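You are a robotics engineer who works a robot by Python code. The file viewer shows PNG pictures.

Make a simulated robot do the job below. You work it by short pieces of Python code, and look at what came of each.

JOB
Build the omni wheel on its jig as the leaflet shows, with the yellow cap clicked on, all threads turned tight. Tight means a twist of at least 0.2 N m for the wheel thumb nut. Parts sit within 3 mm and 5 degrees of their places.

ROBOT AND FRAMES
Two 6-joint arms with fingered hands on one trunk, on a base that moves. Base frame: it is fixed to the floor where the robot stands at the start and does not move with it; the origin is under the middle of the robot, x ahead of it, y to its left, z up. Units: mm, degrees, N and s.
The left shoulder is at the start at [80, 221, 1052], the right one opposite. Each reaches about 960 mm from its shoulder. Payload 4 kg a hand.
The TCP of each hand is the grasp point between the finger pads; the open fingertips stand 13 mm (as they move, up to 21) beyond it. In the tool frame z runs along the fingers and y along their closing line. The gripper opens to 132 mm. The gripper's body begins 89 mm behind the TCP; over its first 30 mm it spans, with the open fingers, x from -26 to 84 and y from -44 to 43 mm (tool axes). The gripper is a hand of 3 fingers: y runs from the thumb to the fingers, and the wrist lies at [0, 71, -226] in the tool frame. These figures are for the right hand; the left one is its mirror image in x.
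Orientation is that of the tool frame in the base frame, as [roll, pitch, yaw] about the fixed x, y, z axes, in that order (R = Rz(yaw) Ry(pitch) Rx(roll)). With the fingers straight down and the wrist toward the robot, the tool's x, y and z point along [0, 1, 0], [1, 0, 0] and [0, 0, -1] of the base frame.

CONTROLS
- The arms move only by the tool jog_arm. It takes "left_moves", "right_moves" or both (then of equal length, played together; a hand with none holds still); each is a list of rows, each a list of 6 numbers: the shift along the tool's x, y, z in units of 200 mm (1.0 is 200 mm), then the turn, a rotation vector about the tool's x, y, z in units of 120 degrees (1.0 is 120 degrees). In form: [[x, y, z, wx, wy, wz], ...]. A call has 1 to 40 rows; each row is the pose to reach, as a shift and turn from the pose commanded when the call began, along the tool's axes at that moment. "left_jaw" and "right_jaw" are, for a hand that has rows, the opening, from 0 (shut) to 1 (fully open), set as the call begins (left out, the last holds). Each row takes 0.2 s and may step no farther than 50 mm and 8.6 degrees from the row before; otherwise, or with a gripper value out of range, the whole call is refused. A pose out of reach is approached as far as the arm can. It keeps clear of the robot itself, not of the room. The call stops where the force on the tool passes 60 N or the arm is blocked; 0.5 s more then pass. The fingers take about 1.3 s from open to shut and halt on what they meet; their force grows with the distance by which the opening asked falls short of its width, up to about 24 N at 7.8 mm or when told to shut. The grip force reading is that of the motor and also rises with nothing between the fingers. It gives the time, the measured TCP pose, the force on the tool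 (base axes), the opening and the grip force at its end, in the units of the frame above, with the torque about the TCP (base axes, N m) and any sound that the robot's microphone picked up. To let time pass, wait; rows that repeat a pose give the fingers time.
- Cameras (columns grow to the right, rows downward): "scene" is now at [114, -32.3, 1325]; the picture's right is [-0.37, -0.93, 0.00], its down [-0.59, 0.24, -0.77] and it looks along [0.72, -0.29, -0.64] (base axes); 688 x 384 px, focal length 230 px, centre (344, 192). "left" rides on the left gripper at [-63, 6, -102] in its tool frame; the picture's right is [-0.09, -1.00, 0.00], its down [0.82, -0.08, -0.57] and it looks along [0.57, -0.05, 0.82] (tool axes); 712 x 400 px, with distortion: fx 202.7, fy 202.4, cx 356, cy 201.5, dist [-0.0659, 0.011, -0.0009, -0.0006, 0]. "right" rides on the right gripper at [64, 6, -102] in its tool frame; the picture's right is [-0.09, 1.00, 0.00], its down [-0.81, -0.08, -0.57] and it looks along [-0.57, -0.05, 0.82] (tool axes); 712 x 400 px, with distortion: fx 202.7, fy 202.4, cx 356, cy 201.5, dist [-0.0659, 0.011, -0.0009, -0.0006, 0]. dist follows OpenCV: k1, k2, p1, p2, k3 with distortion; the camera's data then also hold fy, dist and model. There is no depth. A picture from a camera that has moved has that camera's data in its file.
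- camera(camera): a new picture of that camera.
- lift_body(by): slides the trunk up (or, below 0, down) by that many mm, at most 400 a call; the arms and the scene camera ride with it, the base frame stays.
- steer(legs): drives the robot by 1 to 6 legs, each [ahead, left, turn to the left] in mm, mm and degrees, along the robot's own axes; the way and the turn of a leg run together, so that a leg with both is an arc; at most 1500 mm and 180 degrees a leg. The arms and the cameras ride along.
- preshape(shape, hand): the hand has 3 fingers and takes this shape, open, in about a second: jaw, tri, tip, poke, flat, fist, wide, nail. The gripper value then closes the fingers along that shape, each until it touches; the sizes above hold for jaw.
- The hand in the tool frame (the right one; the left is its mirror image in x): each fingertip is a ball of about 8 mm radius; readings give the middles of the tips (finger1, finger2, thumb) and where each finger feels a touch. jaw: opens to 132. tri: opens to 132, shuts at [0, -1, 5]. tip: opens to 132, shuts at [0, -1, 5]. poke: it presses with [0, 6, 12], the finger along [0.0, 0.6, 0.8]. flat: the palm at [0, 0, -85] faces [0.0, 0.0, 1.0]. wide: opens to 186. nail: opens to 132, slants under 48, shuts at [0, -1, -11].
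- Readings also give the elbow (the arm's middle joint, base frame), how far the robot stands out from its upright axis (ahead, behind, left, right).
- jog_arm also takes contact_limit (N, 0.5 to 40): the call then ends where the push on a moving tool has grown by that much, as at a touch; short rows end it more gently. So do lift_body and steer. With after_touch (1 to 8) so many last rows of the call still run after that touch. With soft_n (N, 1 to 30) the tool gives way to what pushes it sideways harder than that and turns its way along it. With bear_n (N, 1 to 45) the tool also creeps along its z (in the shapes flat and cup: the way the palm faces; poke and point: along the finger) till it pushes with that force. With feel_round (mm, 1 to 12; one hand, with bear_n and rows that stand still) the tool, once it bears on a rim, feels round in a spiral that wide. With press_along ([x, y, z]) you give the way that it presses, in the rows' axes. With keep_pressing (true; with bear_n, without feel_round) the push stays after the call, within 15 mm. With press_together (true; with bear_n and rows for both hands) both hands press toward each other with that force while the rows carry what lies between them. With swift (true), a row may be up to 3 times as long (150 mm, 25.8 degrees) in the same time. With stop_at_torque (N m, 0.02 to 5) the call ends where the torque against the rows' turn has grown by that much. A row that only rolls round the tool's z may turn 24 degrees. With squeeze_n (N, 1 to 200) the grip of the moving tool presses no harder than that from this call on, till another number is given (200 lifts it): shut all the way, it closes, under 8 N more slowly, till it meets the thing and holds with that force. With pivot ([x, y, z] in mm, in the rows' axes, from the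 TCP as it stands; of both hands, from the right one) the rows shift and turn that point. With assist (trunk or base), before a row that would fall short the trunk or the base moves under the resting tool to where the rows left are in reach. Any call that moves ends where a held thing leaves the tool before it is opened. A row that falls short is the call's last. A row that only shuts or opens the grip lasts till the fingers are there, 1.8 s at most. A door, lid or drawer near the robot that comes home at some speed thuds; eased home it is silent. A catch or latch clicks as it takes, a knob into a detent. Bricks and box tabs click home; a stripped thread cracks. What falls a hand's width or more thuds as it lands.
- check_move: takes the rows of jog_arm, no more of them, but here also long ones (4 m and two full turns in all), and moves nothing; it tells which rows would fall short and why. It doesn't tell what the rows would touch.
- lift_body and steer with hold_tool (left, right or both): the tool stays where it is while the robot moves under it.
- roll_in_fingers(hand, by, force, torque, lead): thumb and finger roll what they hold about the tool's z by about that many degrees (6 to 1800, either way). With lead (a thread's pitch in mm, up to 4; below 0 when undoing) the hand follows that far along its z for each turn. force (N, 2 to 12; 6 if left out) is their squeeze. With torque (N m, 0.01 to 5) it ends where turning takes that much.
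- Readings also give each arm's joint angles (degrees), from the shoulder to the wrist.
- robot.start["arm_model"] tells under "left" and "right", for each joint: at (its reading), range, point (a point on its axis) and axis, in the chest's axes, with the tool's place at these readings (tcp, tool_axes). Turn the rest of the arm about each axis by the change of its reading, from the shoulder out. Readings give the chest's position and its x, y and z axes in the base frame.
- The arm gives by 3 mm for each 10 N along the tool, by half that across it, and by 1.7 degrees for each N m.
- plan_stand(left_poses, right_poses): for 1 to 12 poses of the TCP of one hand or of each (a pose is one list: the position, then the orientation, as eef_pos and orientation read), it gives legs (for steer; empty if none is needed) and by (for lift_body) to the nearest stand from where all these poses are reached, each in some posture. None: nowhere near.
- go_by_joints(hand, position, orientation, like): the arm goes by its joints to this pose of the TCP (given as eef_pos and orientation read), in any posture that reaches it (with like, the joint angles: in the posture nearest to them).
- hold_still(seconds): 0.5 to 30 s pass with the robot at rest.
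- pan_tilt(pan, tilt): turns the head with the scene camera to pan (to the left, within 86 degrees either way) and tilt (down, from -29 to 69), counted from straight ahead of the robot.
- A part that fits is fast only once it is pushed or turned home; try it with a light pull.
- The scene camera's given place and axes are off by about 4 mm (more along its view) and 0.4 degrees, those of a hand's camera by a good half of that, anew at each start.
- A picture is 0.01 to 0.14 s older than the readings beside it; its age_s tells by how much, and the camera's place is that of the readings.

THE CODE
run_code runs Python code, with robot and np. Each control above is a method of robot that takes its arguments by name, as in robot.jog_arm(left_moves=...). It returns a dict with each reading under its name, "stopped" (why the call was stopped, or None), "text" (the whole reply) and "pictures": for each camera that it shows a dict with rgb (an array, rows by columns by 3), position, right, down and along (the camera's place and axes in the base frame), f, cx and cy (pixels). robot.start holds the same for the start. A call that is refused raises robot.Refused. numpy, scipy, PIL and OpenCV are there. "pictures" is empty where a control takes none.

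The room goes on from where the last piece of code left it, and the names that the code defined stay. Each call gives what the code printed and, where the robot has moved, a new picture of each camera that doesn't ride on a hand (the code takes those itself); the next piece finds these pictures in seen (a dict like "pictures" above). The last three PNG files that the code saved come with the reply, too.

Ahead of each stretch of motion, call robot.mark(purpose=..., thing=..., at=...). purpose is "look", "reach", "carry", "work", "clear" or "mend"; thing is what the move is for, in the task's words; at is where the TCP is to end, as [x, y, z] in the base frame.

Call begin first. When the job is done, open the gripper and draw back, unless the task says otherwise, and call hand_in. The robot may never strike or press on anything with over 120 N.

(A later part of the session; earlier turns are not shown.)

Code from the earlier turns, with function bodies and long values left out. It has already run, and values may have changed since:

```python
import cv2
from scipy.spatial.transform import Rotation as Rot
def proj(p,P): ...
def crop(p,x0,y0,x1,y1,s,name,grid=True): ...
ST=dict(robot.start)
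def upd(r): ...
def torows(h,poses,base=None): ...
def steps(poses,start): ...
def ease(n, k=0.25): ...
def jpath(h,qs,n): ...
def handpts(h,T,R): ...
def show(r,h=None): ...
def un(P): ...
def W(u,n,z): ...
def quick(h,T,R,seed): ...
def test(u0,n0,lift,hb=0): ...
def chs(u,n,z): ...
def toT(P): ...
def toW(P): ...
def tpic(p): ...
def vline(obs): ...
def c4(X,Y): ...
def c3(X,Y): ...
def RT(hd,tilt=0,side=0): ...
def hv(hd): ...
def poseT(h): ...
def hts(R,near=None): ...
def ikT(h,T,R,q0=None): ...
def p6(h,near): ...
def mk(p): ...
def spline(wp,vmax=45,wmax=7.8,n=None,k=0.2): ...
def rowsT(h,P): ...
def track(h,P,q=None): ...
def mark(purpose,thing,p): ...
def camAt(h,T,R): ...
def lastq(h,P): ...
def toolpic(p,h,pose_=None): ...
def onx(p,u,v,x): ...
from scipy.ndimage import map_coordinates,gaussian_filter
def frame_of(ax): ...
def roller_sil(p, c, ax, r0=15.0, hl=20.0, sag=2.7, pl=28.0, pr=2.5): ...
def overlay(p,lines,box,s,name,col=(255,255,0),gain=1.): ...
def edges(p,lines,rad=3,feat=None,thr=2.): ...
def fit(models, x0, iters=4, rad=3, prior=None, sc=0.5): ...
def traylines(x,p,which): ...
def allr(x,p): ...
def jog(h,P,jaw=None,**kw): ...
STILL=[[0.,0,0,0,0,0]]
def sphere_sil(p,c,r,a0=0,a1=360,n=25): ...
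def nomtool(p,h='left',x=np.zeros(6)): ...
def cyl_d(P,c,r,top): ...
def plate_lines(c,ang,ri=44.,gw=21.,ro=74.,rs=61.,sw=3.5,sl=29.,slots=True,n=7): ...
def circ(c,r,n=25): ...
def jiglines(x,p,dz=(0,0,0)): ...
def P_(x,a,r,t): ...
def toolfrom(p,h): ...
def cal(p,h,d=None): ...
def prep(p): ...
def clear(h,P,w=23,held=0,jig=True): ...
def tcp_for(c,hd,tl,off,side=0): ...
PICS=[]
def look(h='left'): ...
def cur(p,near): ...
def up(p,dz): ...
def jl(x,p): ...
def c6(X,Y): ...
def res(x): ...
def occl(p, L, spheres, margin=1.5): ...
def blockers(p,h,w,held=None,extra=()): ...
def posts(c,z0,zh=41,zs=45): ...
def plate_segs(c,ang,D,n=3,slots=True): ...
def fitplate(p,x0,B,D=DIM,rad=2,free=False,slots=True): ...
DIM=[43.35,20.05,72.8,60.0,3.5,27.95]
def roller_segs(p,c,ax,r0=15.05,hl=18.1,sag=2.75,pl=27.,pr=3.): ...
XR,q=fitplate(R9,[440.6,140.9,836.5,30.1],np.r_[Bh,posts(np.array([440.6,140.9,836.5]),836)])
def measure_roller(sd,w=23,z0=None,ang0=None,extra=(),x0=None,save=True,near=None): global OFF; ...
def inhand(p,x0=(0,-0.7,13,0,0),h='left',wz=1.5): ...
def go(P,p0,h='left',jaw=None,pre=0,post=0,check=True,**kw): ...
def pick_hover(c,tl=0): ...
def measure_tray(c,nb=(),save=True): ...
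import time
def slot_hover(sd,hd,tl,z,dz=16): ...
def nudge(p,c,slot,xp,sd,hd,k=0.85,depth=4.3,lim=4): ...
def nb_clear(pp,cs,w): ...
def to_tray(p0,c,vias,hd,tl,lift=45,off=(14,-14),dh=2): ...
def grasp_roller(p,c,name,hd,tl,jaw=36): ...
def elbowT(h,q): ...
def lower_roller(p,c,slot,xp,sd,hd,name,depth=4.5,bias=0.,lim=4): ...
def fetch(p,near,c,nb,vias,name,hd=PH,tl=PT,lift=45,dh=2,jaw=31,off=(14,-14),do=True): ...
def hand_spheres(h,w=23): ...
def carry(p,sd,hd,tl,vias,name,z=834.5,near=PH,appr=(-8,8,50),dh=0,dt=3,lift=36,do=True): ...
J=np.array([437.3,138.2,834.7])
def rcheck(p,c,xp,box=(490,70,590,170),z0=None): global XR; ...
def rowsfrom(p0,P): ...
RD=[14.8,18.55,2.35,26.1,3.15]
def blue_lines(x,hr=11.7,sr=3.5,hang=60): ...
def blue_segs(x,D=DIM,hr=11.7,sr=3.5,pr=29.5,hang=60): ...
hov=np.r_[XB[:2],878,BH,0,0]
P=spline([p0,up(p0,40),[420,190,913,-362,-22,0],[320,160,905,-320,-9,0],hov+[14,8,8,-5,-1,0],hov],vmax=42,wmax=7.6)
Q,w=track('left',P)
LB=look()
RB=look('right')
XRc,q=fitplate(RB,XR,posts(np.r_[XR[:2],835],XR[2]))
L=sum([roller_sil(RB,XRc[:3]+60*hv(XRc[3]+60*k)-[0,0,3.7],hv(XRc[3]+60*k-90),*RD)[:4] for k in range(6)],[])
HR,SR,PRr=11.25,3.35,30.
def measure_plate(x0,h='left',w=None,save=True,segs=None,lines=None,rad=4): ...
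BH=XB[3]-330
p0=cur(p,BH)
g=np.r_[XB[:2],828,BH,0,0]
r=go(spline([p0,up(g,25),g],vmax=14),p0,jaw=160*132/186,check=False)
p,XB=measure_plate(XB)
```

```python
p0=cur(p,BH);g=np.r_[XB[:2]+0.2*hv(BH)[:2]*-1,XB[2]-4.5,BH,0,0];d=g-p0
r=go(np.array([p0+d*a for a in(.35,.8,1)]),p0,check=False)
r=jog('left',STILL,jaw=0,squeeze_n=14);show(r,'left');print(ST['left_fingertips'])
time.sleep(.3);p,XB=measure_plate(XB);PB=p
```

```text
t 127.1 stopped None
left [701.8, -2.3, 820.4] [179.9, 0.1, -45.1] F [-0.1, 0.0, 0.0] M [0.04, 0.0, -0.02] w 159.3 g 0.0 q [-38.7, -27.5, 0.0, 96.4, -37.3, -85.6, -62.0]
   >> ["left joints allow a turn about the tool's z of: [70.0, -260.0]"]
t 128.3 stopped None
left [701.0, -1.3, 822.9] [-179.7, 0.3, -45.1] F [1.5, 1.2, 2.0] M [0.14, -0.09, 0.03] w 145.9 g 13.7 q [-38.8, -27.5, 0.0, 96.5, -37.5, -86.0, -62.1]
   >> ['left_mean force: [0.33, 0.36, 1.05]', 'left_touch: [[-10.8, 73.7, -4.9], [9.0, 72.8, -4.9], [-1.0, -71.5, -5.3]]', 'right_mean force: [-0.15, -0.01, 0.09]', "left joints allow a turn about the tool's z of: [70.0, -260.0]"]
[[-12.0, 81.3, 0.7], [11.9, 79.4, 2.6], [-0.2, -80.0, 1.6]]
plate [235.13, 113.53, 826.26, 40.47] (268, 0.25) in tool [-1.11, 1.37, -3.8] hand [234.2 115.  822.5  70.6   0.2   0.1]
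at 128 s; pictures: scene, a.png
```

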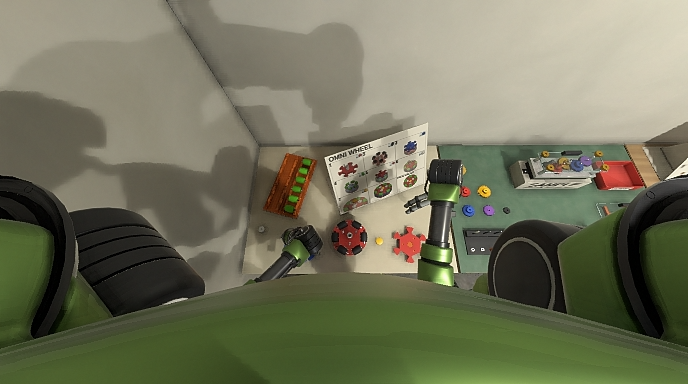

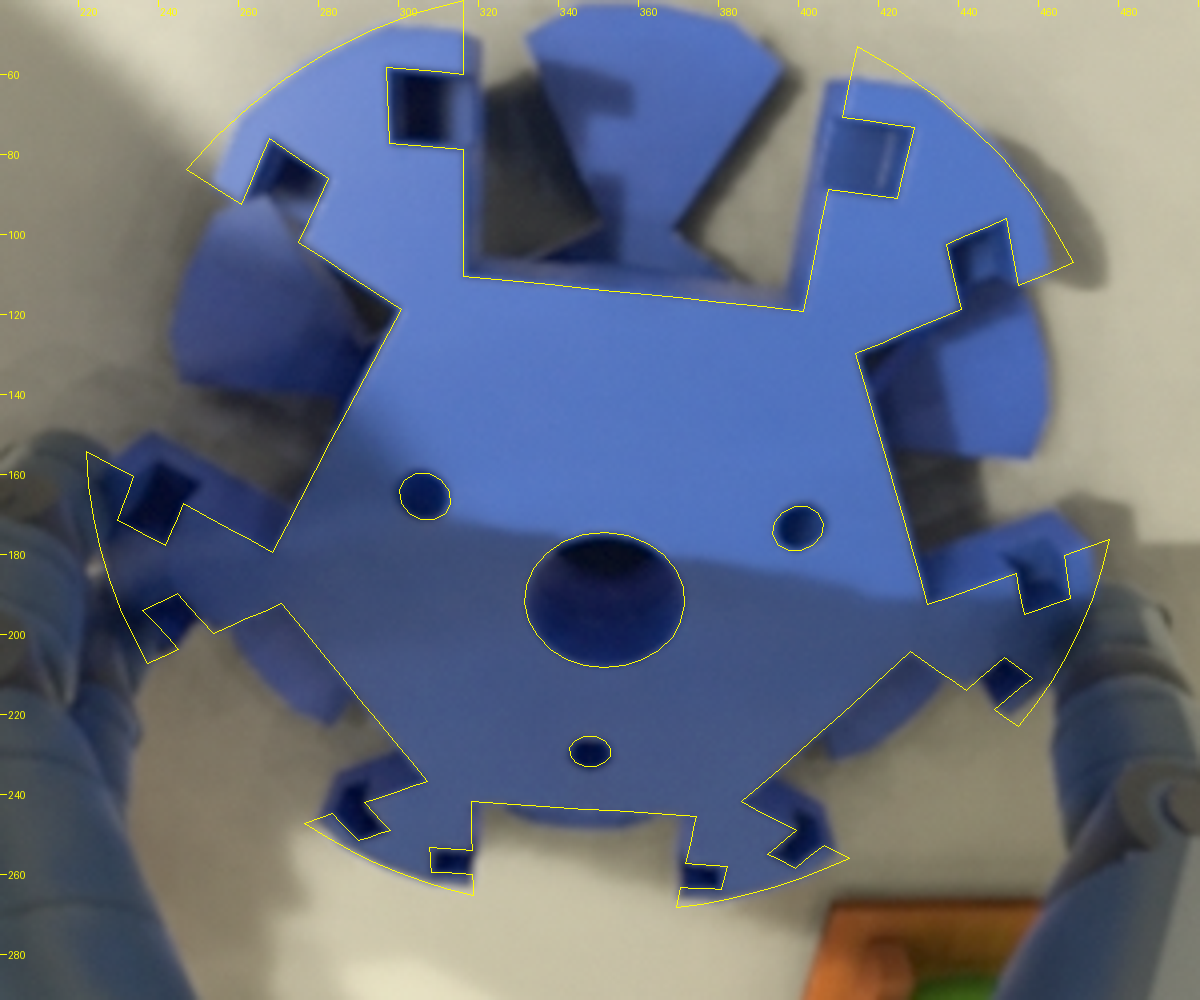

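```python
T,R=toolfrom(PB,'left');OB=R.T@(XB[:3]-T);dang=XB[3]-cur(PB,BH)[3]   # plate gap angle minus hand heading
J=np.array([438.2,139.2,835.5]);JA=30.15
hd=(JA-30)-dang;hd+=360*np.round((-330-hd)/360);print(OB,dang,hd)
p0=cur(PB,BH);hov=tcp_for(np.r_[J[:2],914],hd,0,OB)
P=spline([p0,up(p0,30),[275,120,895,-298,0,0],[365,133,918,-318,0,0],hov+[-14,-1,4,2,0,0],hov],vmax=30,wmax=6)
Q,w=track('left',P);print(len(P),w,min(elbowT('left',q)[0] for q in Q));print(P[:,:4])
mark('carry','blue plate',hov)
r=go(P,p0);print(ST['left_fingertips']);time.sleep(.6)
p,XB2=measure_plate(np.r_[J[:2],914,JA-30]);RB=look('right');crop(RB,450,0,660,150,6,'b.png');
```

```text
[-1.1  1.4 -3.8] 329.8209688949881 -329.6709688949881
11 1.0976369353410752e-10 91.64347444263738
[[ 234.2  115.   832.3 -289.4]
 [ 234.2  115.   852.1 -289.4]
 [ 248.5  116.7  877.  -292.4]
 [ 272.6  119.7  893.8 -297.5]
 [ 298.7  123.3  904.9 -303.4]
 [ 324.   127.2  912.7 -309.3]
 [ 351.   131.1  917.3 -315.2]
 [ 380.3  135.   917.7 -320.7]
 [ 409.6  138.5  915.8 -325.4]
 [ 429.1  140.3  913.3 -328.4]
 [ 438.5  140.9  910.2 -329.7]]
t 131.2 stopped None
left [636.1, -194.9, 912.4] [179.9, -0.2, -85.7] F [-0.6, 0.1, -2.3] M [0.0, 0.01, -0.01] w 146.0 g 14.0 q [-67.1, -12.5, 0.0, 101.4, -39.7, -93.6, -83.7]
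   >> ['left_touch: [[-11.2, 73.9, -3.9], [8.9, 73.0, -4.3], [-1.0, -72.6, -3.6]]', "left joints allow a turn about the tool's z of: [80.0, -40.0]"]
[[-12.4, 81.0, 1.5], [11.9, 79.4, 2.6], [-0.2, -80.0, 1.6]]
plate [437.82, 135.7, 914.9, -0.08] (271, 0.27) in tool [-1.21, 1.5, -2.84] hand [438.1 137.6 912.1  30.   -0.1  -0.2]
at 131 s; pictures: scene, a.png, b.png
```

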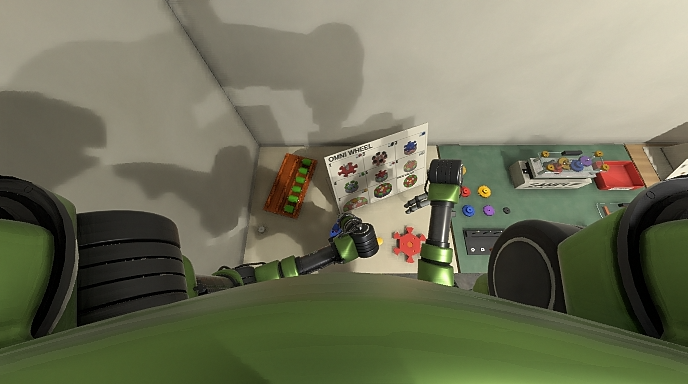

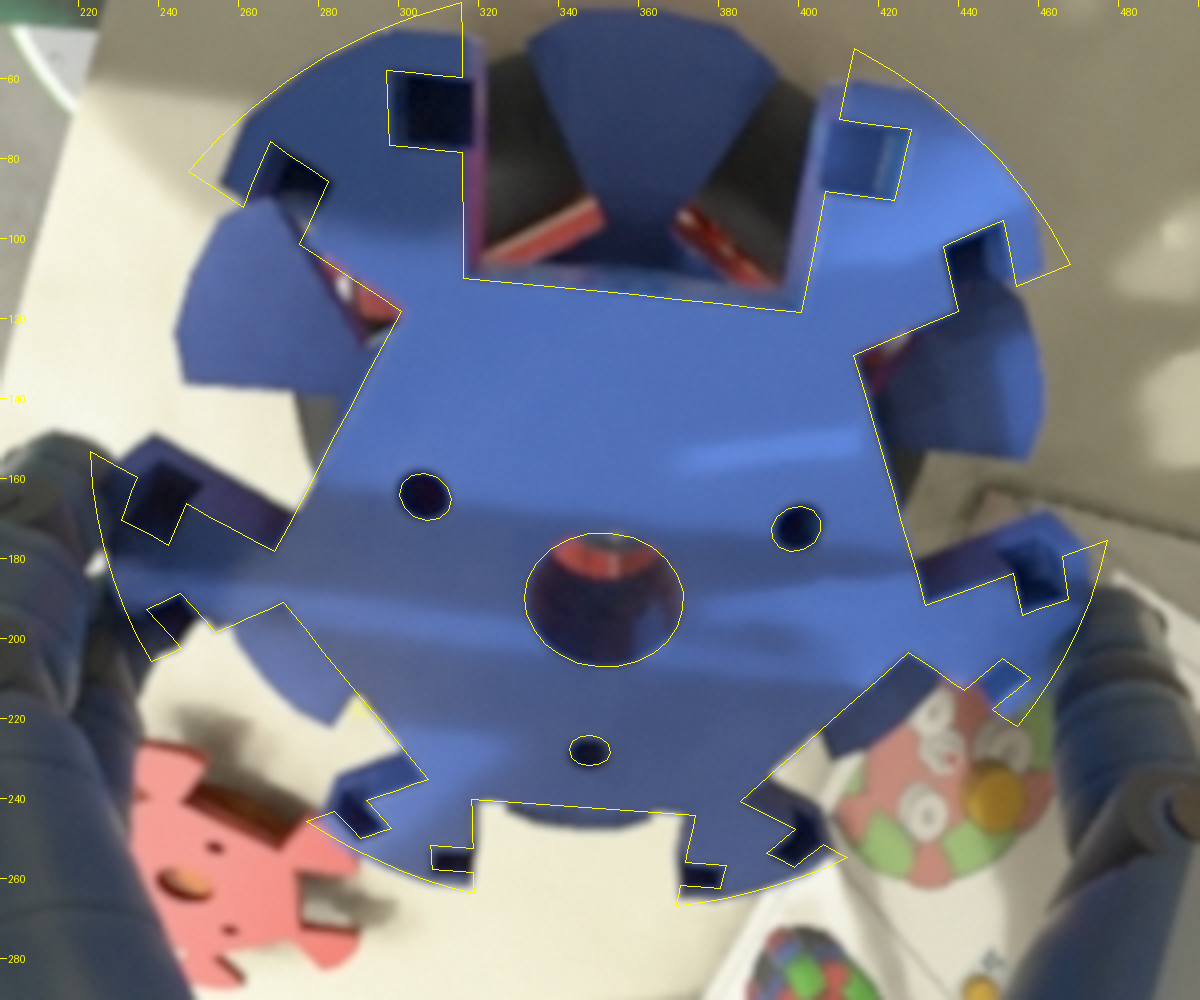

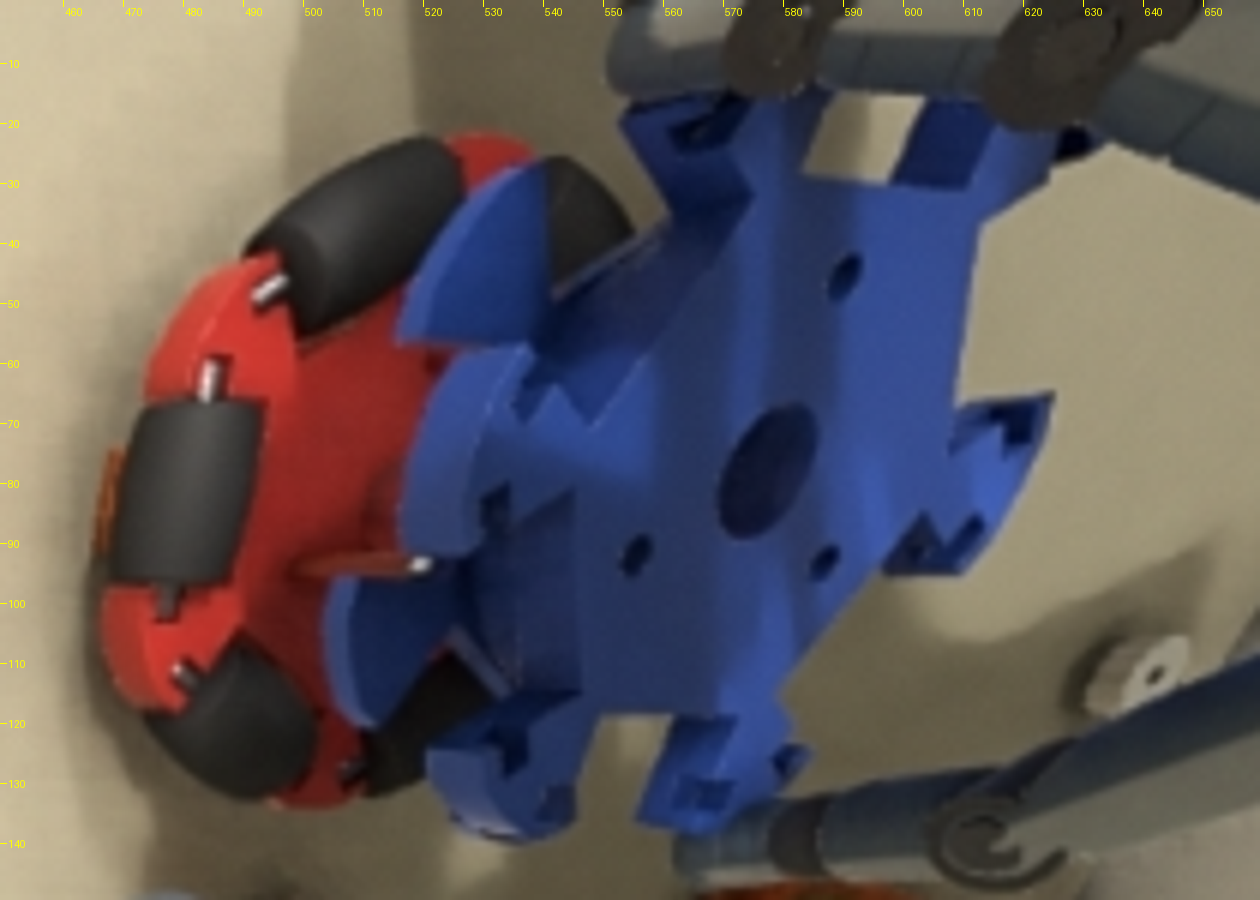

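```python
def tilted(S,x):
    c=np.array(x[:3]);return (S-c)@Rot.from_rotvec(np.radians([x[4],x[5],0])).as_matrix().T+c
def blue6(x): return tilted(blue_segs(x[:4],DIM,HR,SR,PRr),x)
def inside_plate(P,x,z,low):
    # is the point (on the plane z) inside the plate outline?
    d=P[:,:2]-x[:2];r=np.linalg.norm(d,axis=1);ins=r<74
    for k in range(6):
        a=x[3]+60*k+(30 if low else 0);e=d@hv(a)[:2];t=d@hv(a-90)[:2]
        ins&=~((e>44.5)&(np.abs(t)<19))
    return ins
def hidden_by_plate(p,L,x,layers=((0,0),(-6,0),(-12,0),(-20.5,1),(-24.5,1))):
    o=p['position'];H=np.zeros(len(L),bool)
    for dz,low in layers:
        z=x[2]+dz;P=o+(L-o)*((z-o[2])/(L[:,2]-o[2]))[:,None];H|=inside_plate(P,x,z,low)
    return H
def roller_spheres(x,dz=-3.7):
    return np.array([[*(np.array(x[:3])+60*hv(x[3]+60*k)+t*hv(x[3]+60*k-90)+[0,0,dz]),r] for k in range(6) for t,r in((-8,10.5),(0,11),(8,10.5))])
def shifted(p,d):
    q=dict(p);q['position']=p['position']+d;return q
def joint(pL,pR,xb,xj,show_=True,topsegs=blue6,layers=None,zrel=None):
    pc=cal(pL,'left');pc['T'],pc['R']=toolfrom(pL,'left');Bh=blockers(pc,'left',ST['left_width'])
    xb=np.r_[xb,0,0][:6];kL=~occl(pc,topsegs(xb)[:,1],Bh)
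    xb,q=fit([(lambda x:pc,lambda x,p:topsegs(x)[kL])],xb,iters=4,rad=2,sc=.4);print('blue L',np.round(xb,2).tolist(),q)
    kR=~occl(pR,topsegs(xb)[:,1],Bh,4)
    best=None
    for d in([0,2,1],[2,3,2],[1,5,1]):
        xr,q=fit([(lambda x:pR,lambda x,p:topsegs(np.r_[x,xb[4:]])[kR])],xb[:4]+np.r_[d,0],iters=6,rad=3,sc=.4)
        if best is None or q[1]<best[1][1]:best=xr,q
    xr,q=best;print('blue R',np.round(xr,2).tolist(),q)
    S=plate_segs(xj[:3],xj[3],DIM)[:,1];kw={} if layers is None else dict(layers=layers)
    kJ=~hidden_by_plate(pR,S,xr,**kw)&~occl(pR,S,np.r_[Bh,roller_spheres(xj)],1)
    xjr,q=fit([(lambda x:pR,lambda x,p:plate_segs(x[:3],x[3],DIM)[kJ])],xj,iters=5,rad=2,sc=.4,prior=lambda x:np.repeat((x[2]-xj[2])*.3,20));print('base R',np.round(xjr,2).tolist(),q)
    rel=xr[:4]-xjr;print('rel (R)',np.round(rel,2).tolist())
    xjl=xb[:4]-rel
    if show_:
        m=proj(pc,xb[:3])[0]
        overlay(pc,plate_lines(xjl[:3],xjl[3],*DIM)+[circ(xjl[:3]+[0,0,41],11)],(m[0]-90,m[1]-140,m[0]+90,m[1]+10),7,'a.png',gain=1.5)
        overlay(pR,plate_lines(xjr[:3],xjr[3],*DIM)+blue_lines(xr,HR,SR),(455,0,640,150),6,'b.png',gain=1.3)
    return xb,xjl,xjr,pc
XRm=np.r_[439.7,141.1,837,30.15]
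xb,xjl,xjr,pc=joint(p,RB,XB2,XRm)
```

```text
blue L [437.82, 135.8, 914.69, -0.25, -0.01, -0.87] (260, 0.25)
blue R [439.65, 139.81, 915.96, -0.13] (241, 0.24)
base R [439.83, 141.9, 836.96, 29.89] (122, 0.14)
rel (R) [-0.18, -2.09, 79.0, -30.02]
at 131 s; pictures: a.png, b.png
```

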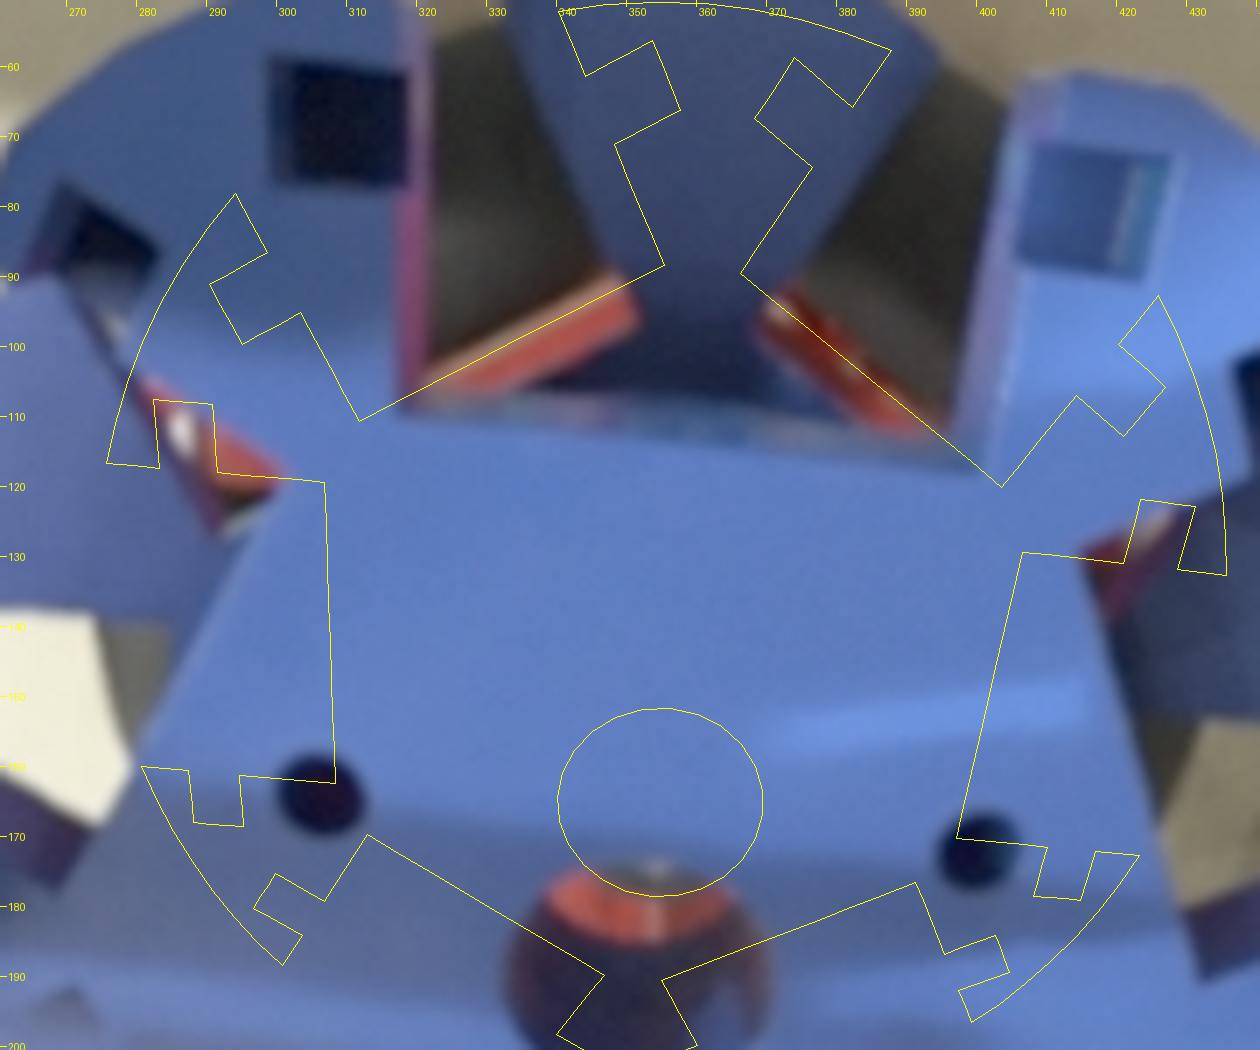

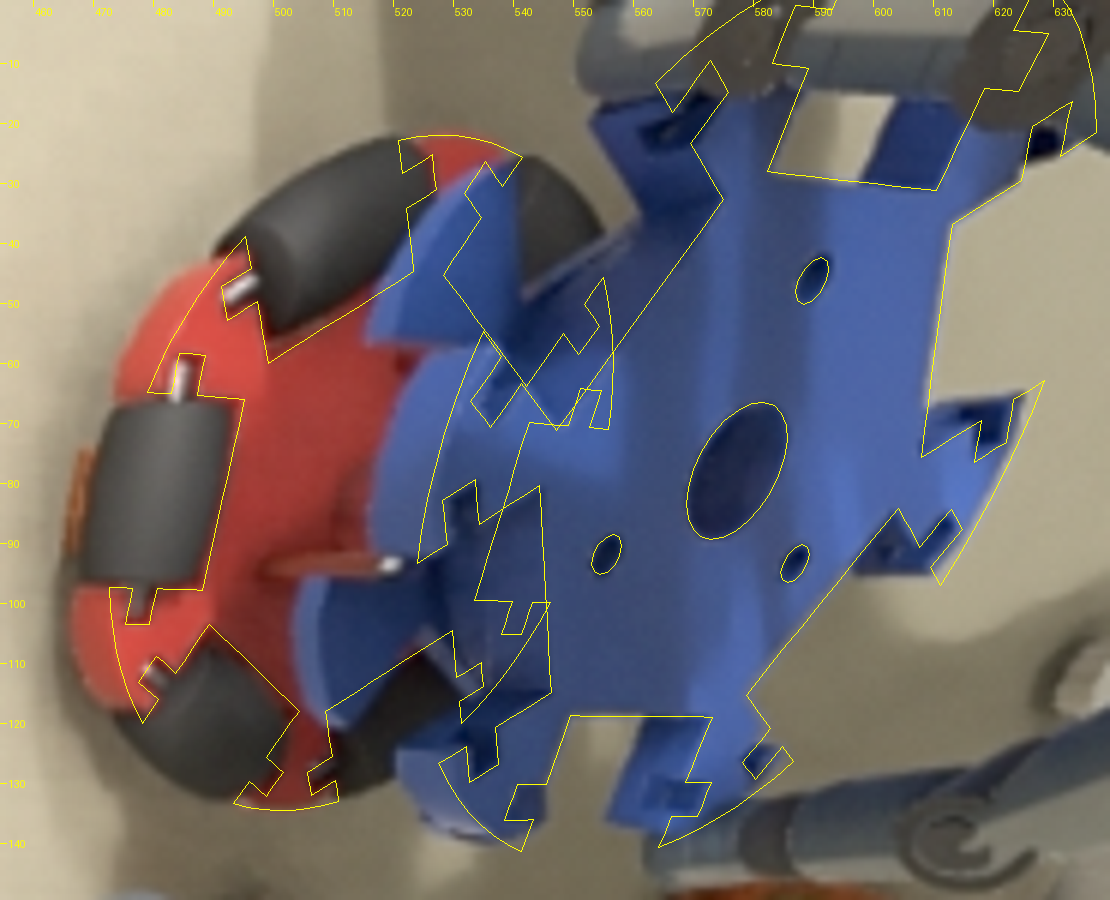

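```python
crop(p,275,80,430,190,9,'a.png')
def basesegs(x):
    S=[]
    for a in(150,90):
        e=hv(a+x[3]-30);t=hv(a+x[3]-120)
        for s in np.linspace(-18,18,25):S.append([x[:3]+43.35*e+(s+j)*t for j in(-.5,0,.5)])
    for a in np.arange(-110,-10,6):S.append([x[:3]+[0,0,41]+11*hv(a+j) for j in(-3,0,3)])
    return np.array(S)
S=basesegs(xjl)[:,1];uv=proj(pc,S)
k=((uv[:,0]>326)&(uv[:,0]<346)&(uv[:,1]<110))|((uv[:,0]>373)&(uv[:,0]<388)&(uv[:,1]<115))|((uv[:,1]>174)&(uv[:,0]>345)&(uv[:,0]<362))
ft=gaussian_filter(np.asarray(p['rgb'],float),(.4,.4,0));ft=np.stack([ft[...,0]-ft[...,1],ft[...,0]*.5],-1);pq=dict(pc);pq['_g']=ft
x,q=fit([(lambda x:pq,lambda x,p:basesegs(np.r_[x,xjl[2:]])[k])],xjl[:2],iters=5,rad=3,sc=.6);print(xjl,np.round(x,2).tolist(),q,k.sum(),'rel',np.round(xb[:2]-x,2).tolist())
overlay(pc,list(basesegs(np.r_[x,xjl[2:]])),(275,80,430,190),9,'b.png',gain=1.3);
```

```text
[438.  137.9 835.7  29.8] [437.14, 137.28] (32, 0.68) 35 rel [0.68, -1.49]
at 131 s; pictures: a.png, b.png
```

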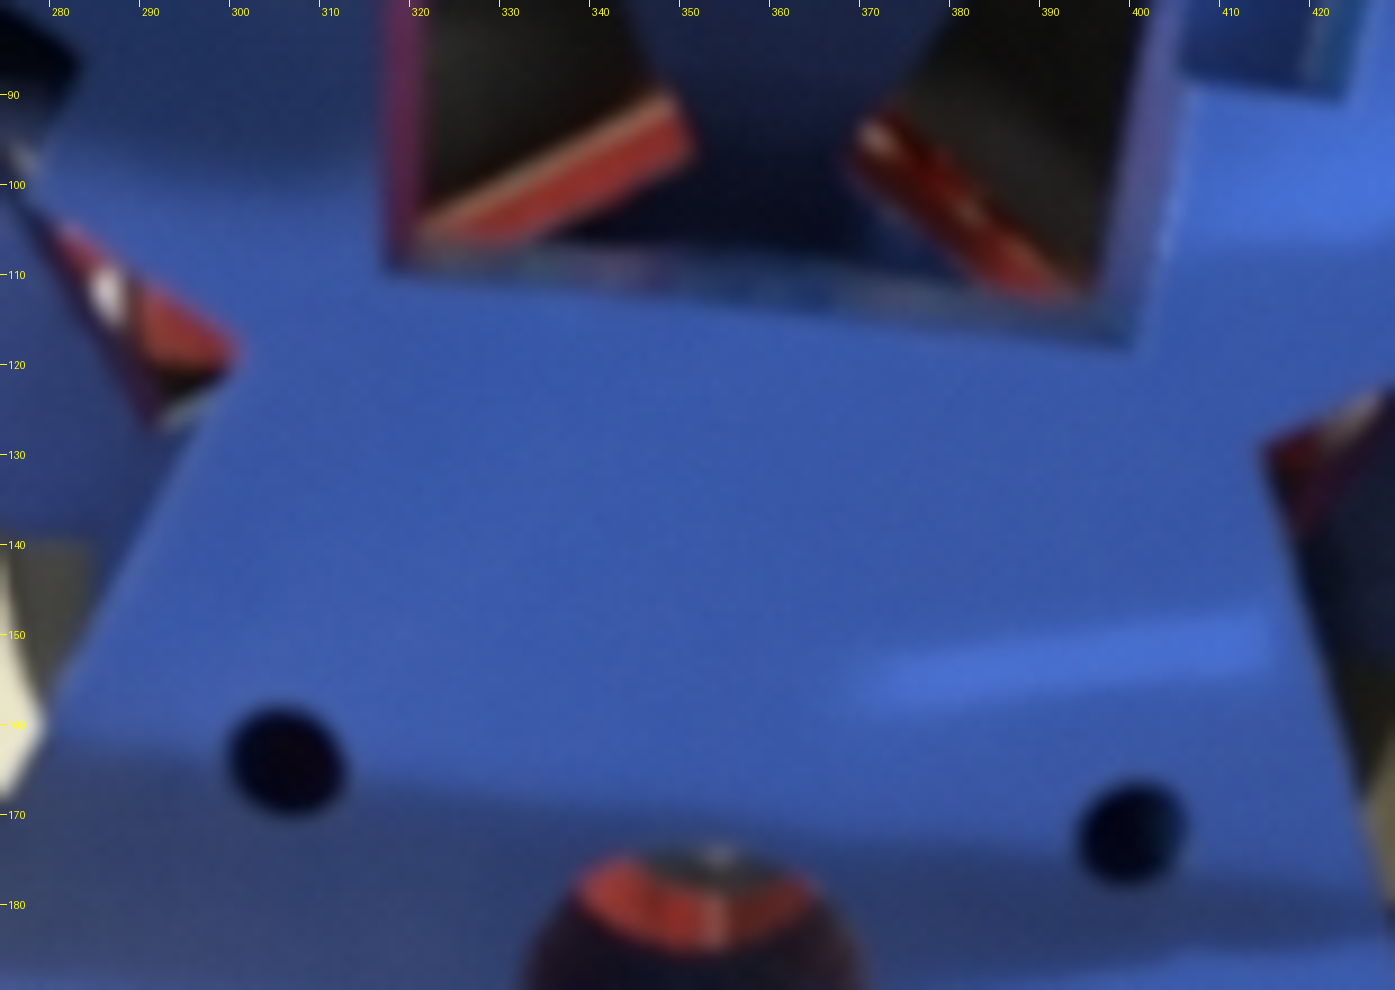

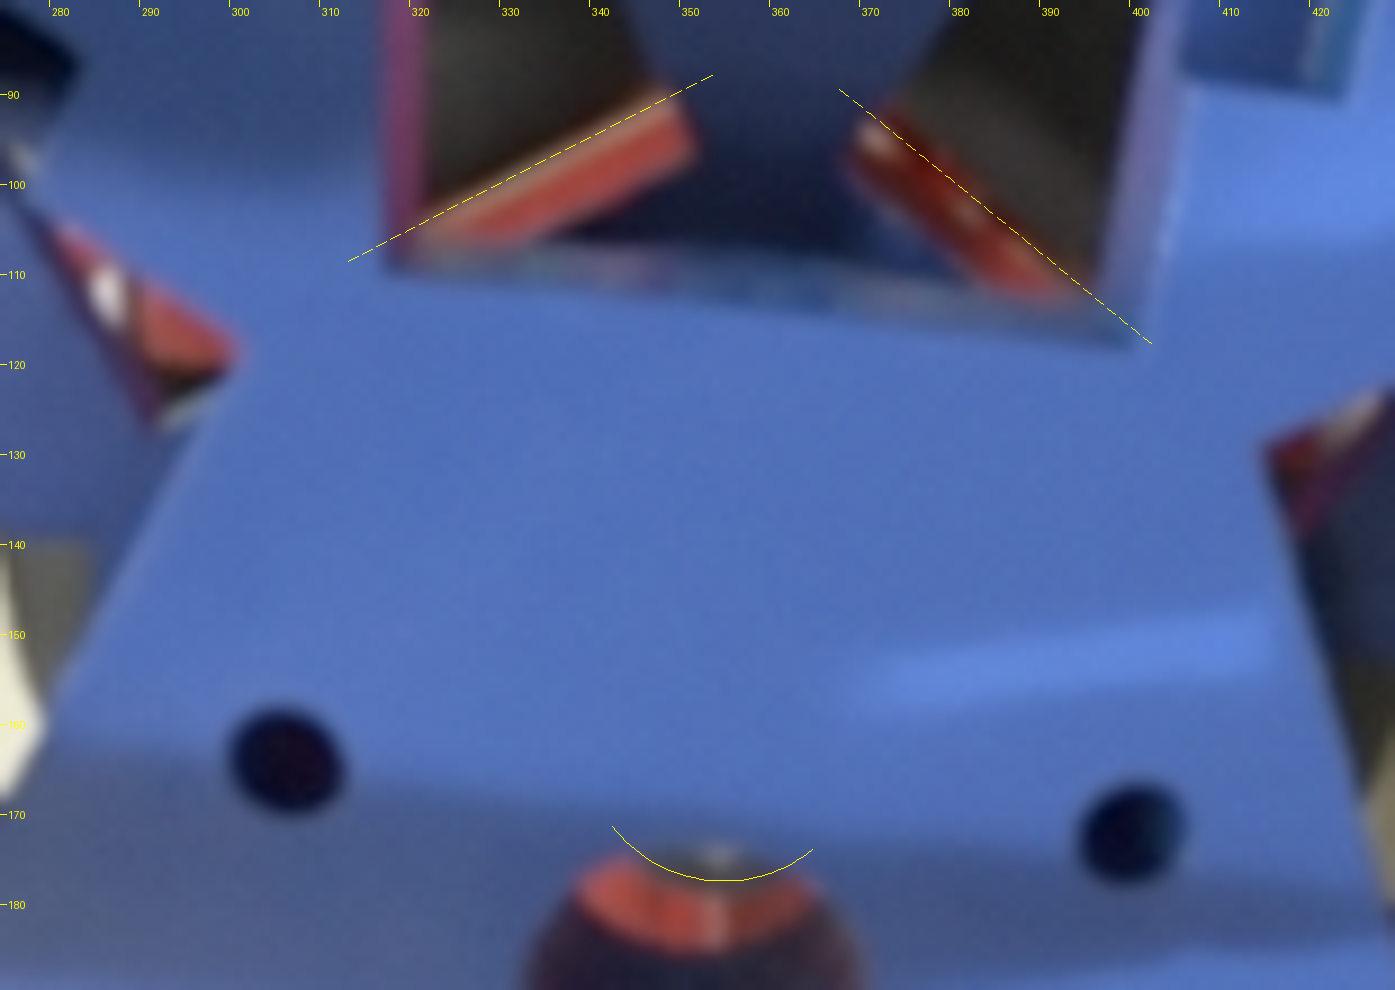

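```python
def moved(p0,piv,d,rv,near):
    T,R=mk(p0);Q=Rot.from_rotvec(np.radians(rv)).as_matrix();return np.r_[piv+Q@(T-piv)+d,hts(Q@R,near)]
p0=cur(p,-330);d=np.array([0.3,1.9,0]);rv=np.array([0,0.7,0.05])
zs=[1.5,4,7,10,13,16,20,24,28,32,36,40,44,48,51,54,56]
P=np.array([moved(p0,xb[:3],d*min(1,(i+1)/1.5)-[0,0,z],rv*min(1,(i+1)/1.5),-330) for i,z in enumerate(zs)])
mark('carry','blue plate',P[-1])
r=go(P,p0,check=False,contact_limit=4);time.sleep(.4)
p=look();RB=look('right');dz=cur(p,-330)[2]-p0[2];print(dz)
xb,xjl,xjr,pc=joint(p,RB,xb+np.r_[cur(p,-330)[:3]-p0[:3],0,0,0.7],XRm)
```

```text
t 135.1 stopped stopped in row 17 (left hand): the force on the tool changed by as much as was asked; the commanded pose now lies on the row's line, as far along as the tool got
left [635.1, -198.4, 861.0] [-179.9, 0.3, -85.6] F [-0.6, 1.3, 0.3] M [-0.02, -0.06, -0.01] w 145.3 g 14.1 q [-67.0, -10.2, 0.0, 90.7, -39.8, -87.4, -78.6]
   >> ['left_touch: [[-11.5, 72.8, -4.3], [8.9, 71.6, -3.6], [-1.0, -72.5, -4.1]]', "left joints allow a turn about the tool's z of: [80.0, -60.0]", "stopped in row 17 (left hand): the force on the tool changed by as much as was asked; the commanded pose now lies on the row's line, as far along as the tool got"]
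-51.66248936509976
blue L [438.28, 139.55, 863.09, -0.14, -0.11, -0.05] (247, 0.27)
blue R [440.82, 142.22, 865.07, -0.12] (218, 0.24)
base R [330.47, 60.1, 837.0, 29.85] (21, 0.0)
rel (R) [110.35, 82.12, 28.07, -29.97]
at 135 s; pictures: scene, a.png, b.png
```

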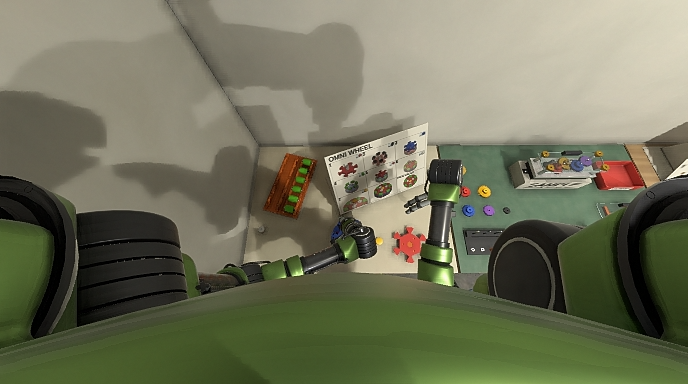

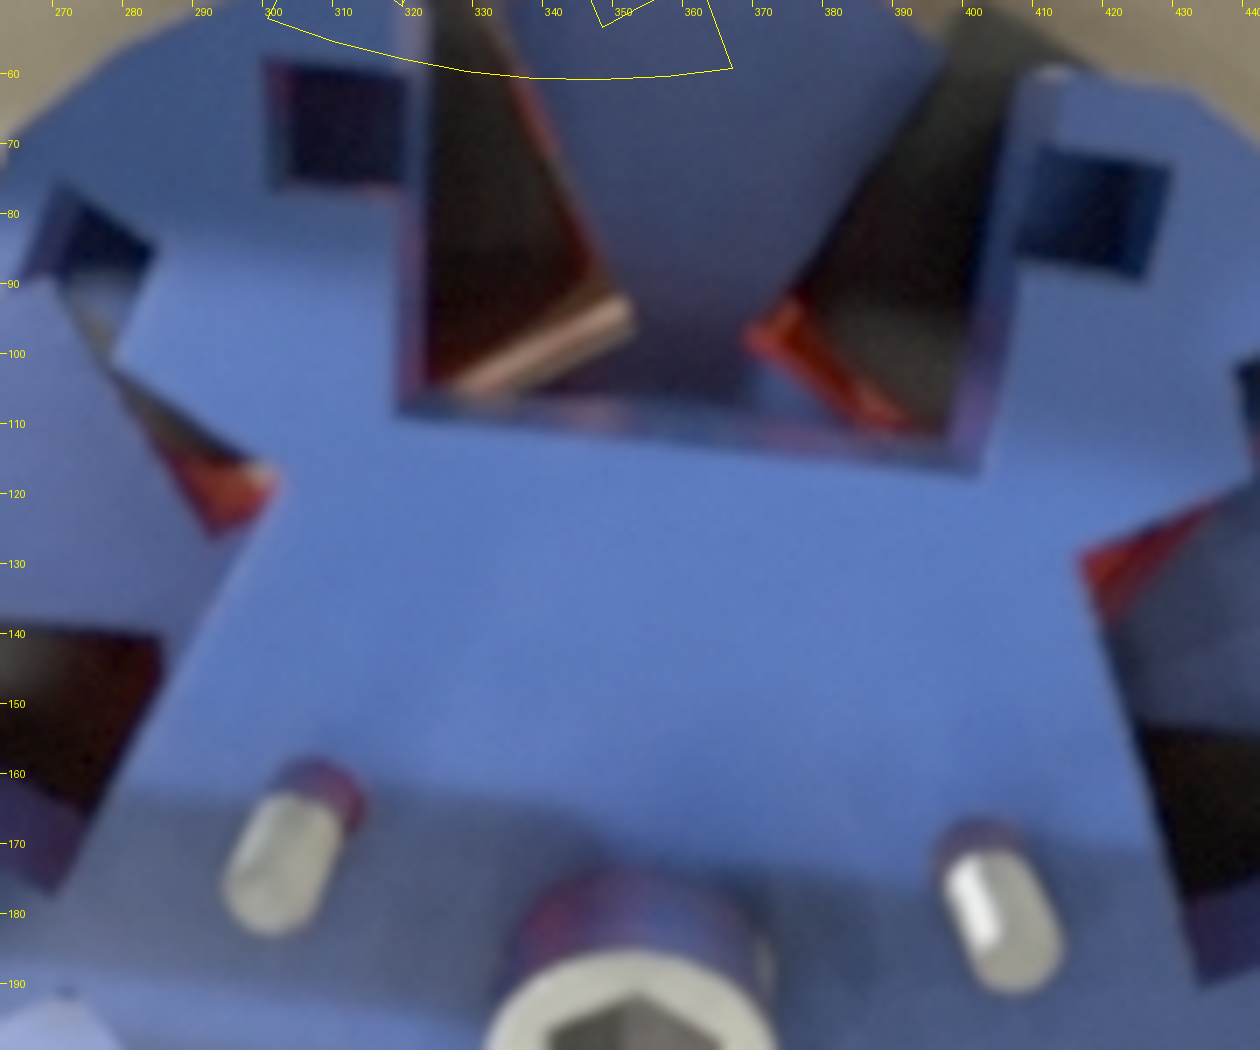

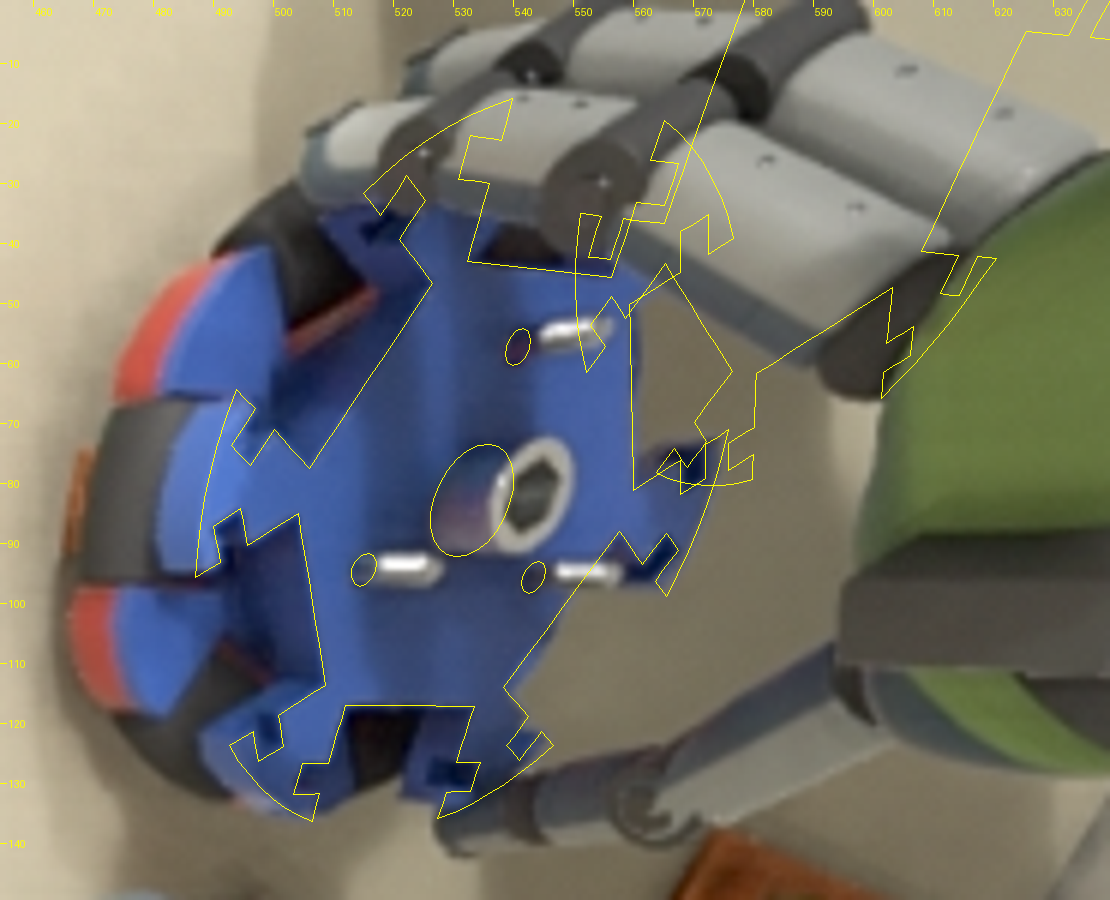

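```python
p0=cur(p,-330);xb0=xb.copy();Rprev=RB
mark('work','blue plate',up(p0,-2))
r=go(np.array([up(p0,-z) for z in(1,2,3,4)]),p0,check=False,contact_limit=6);time.sleep(.3)
p,x=measure_plate(xb[:4],save=False);RB=look('right')
def blueR(pR,x0,Bh=None):
    k=slice(None) if Bh is None else ~occl(pR,blue_segs(x0,DIM,HR,SR,PRr)[:,1],Bh,4)
    return fit([(lambda x:pR,lambda x,p:blue_segs(x,DIM,HR,SR,PRr)[k])],x0,iters=5,rad=2.5,sc=.4)
a=Rprev['_g'][35:135,480:560,2].astype(np.float32);b=RB['_g'][35:135,480:560,2].astype(np.float32);print('image shift',cv2.phaseCorrelate(a,b))
crop(RB,455,20,575,145,8,'b.png')
Rh=[q for q in PICS if q['hand']=='right' and abs(q['t']-131.2)<.05][0];xr=np.array([439.65,139.81,915.96,-0.13])
overlay(Rh,plate_lines(xr[:3]-[0,0,21.5],xr[3]+30,*DIM,slots=False)[:]+[l for l in plate_lines(xr[:3]-[0,0,27.5],xr[3]+30,*DIM,slots=False)],(490,15,570,135),9,'a.png',gain=1.3);
```

```text
t 136.6 stopped stopped in row 4 (left hand): the force on the tool changed by as much as was asked; the commanded pose now lies on the row's line, as far along as the tool got
left [635.0, -198.4, 861.0] [-179.9, 0.4, -85.6] F [-0.1, 1.1, 0.2] M [-0.02, -0.04, 0.02] w 145.2 g 14.4 q [-67.0, -10.2, 0.0, 90.7, -39.8, -87.4, -78.6]
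   >> ['left_touch: [[-11.4, 72.9, -3.6], [8.8, 72.3, -3.3], [-0.5, -72.8, -3.8]]', "left joints allow a turn about the tool's z of: [80.0, -60.0]", "stopped in row 4 (left hand): the force on the tool changed by as much as was asked; the commanded pose now lies on the row's line, as far along as the tool got"]
plate [438.38, 139.52, 863.01, -0.15] (247, 0.27) in tool [-1.53, 0.51, -2.63] hand [439.4 140.7 860.4  30.1   0.1   0.3]
image shift ((-0.07578864934561835, -0.04332683759587752), 1.0143709914684296)
at 137 s; pictures: scene, b.png, a.png
```

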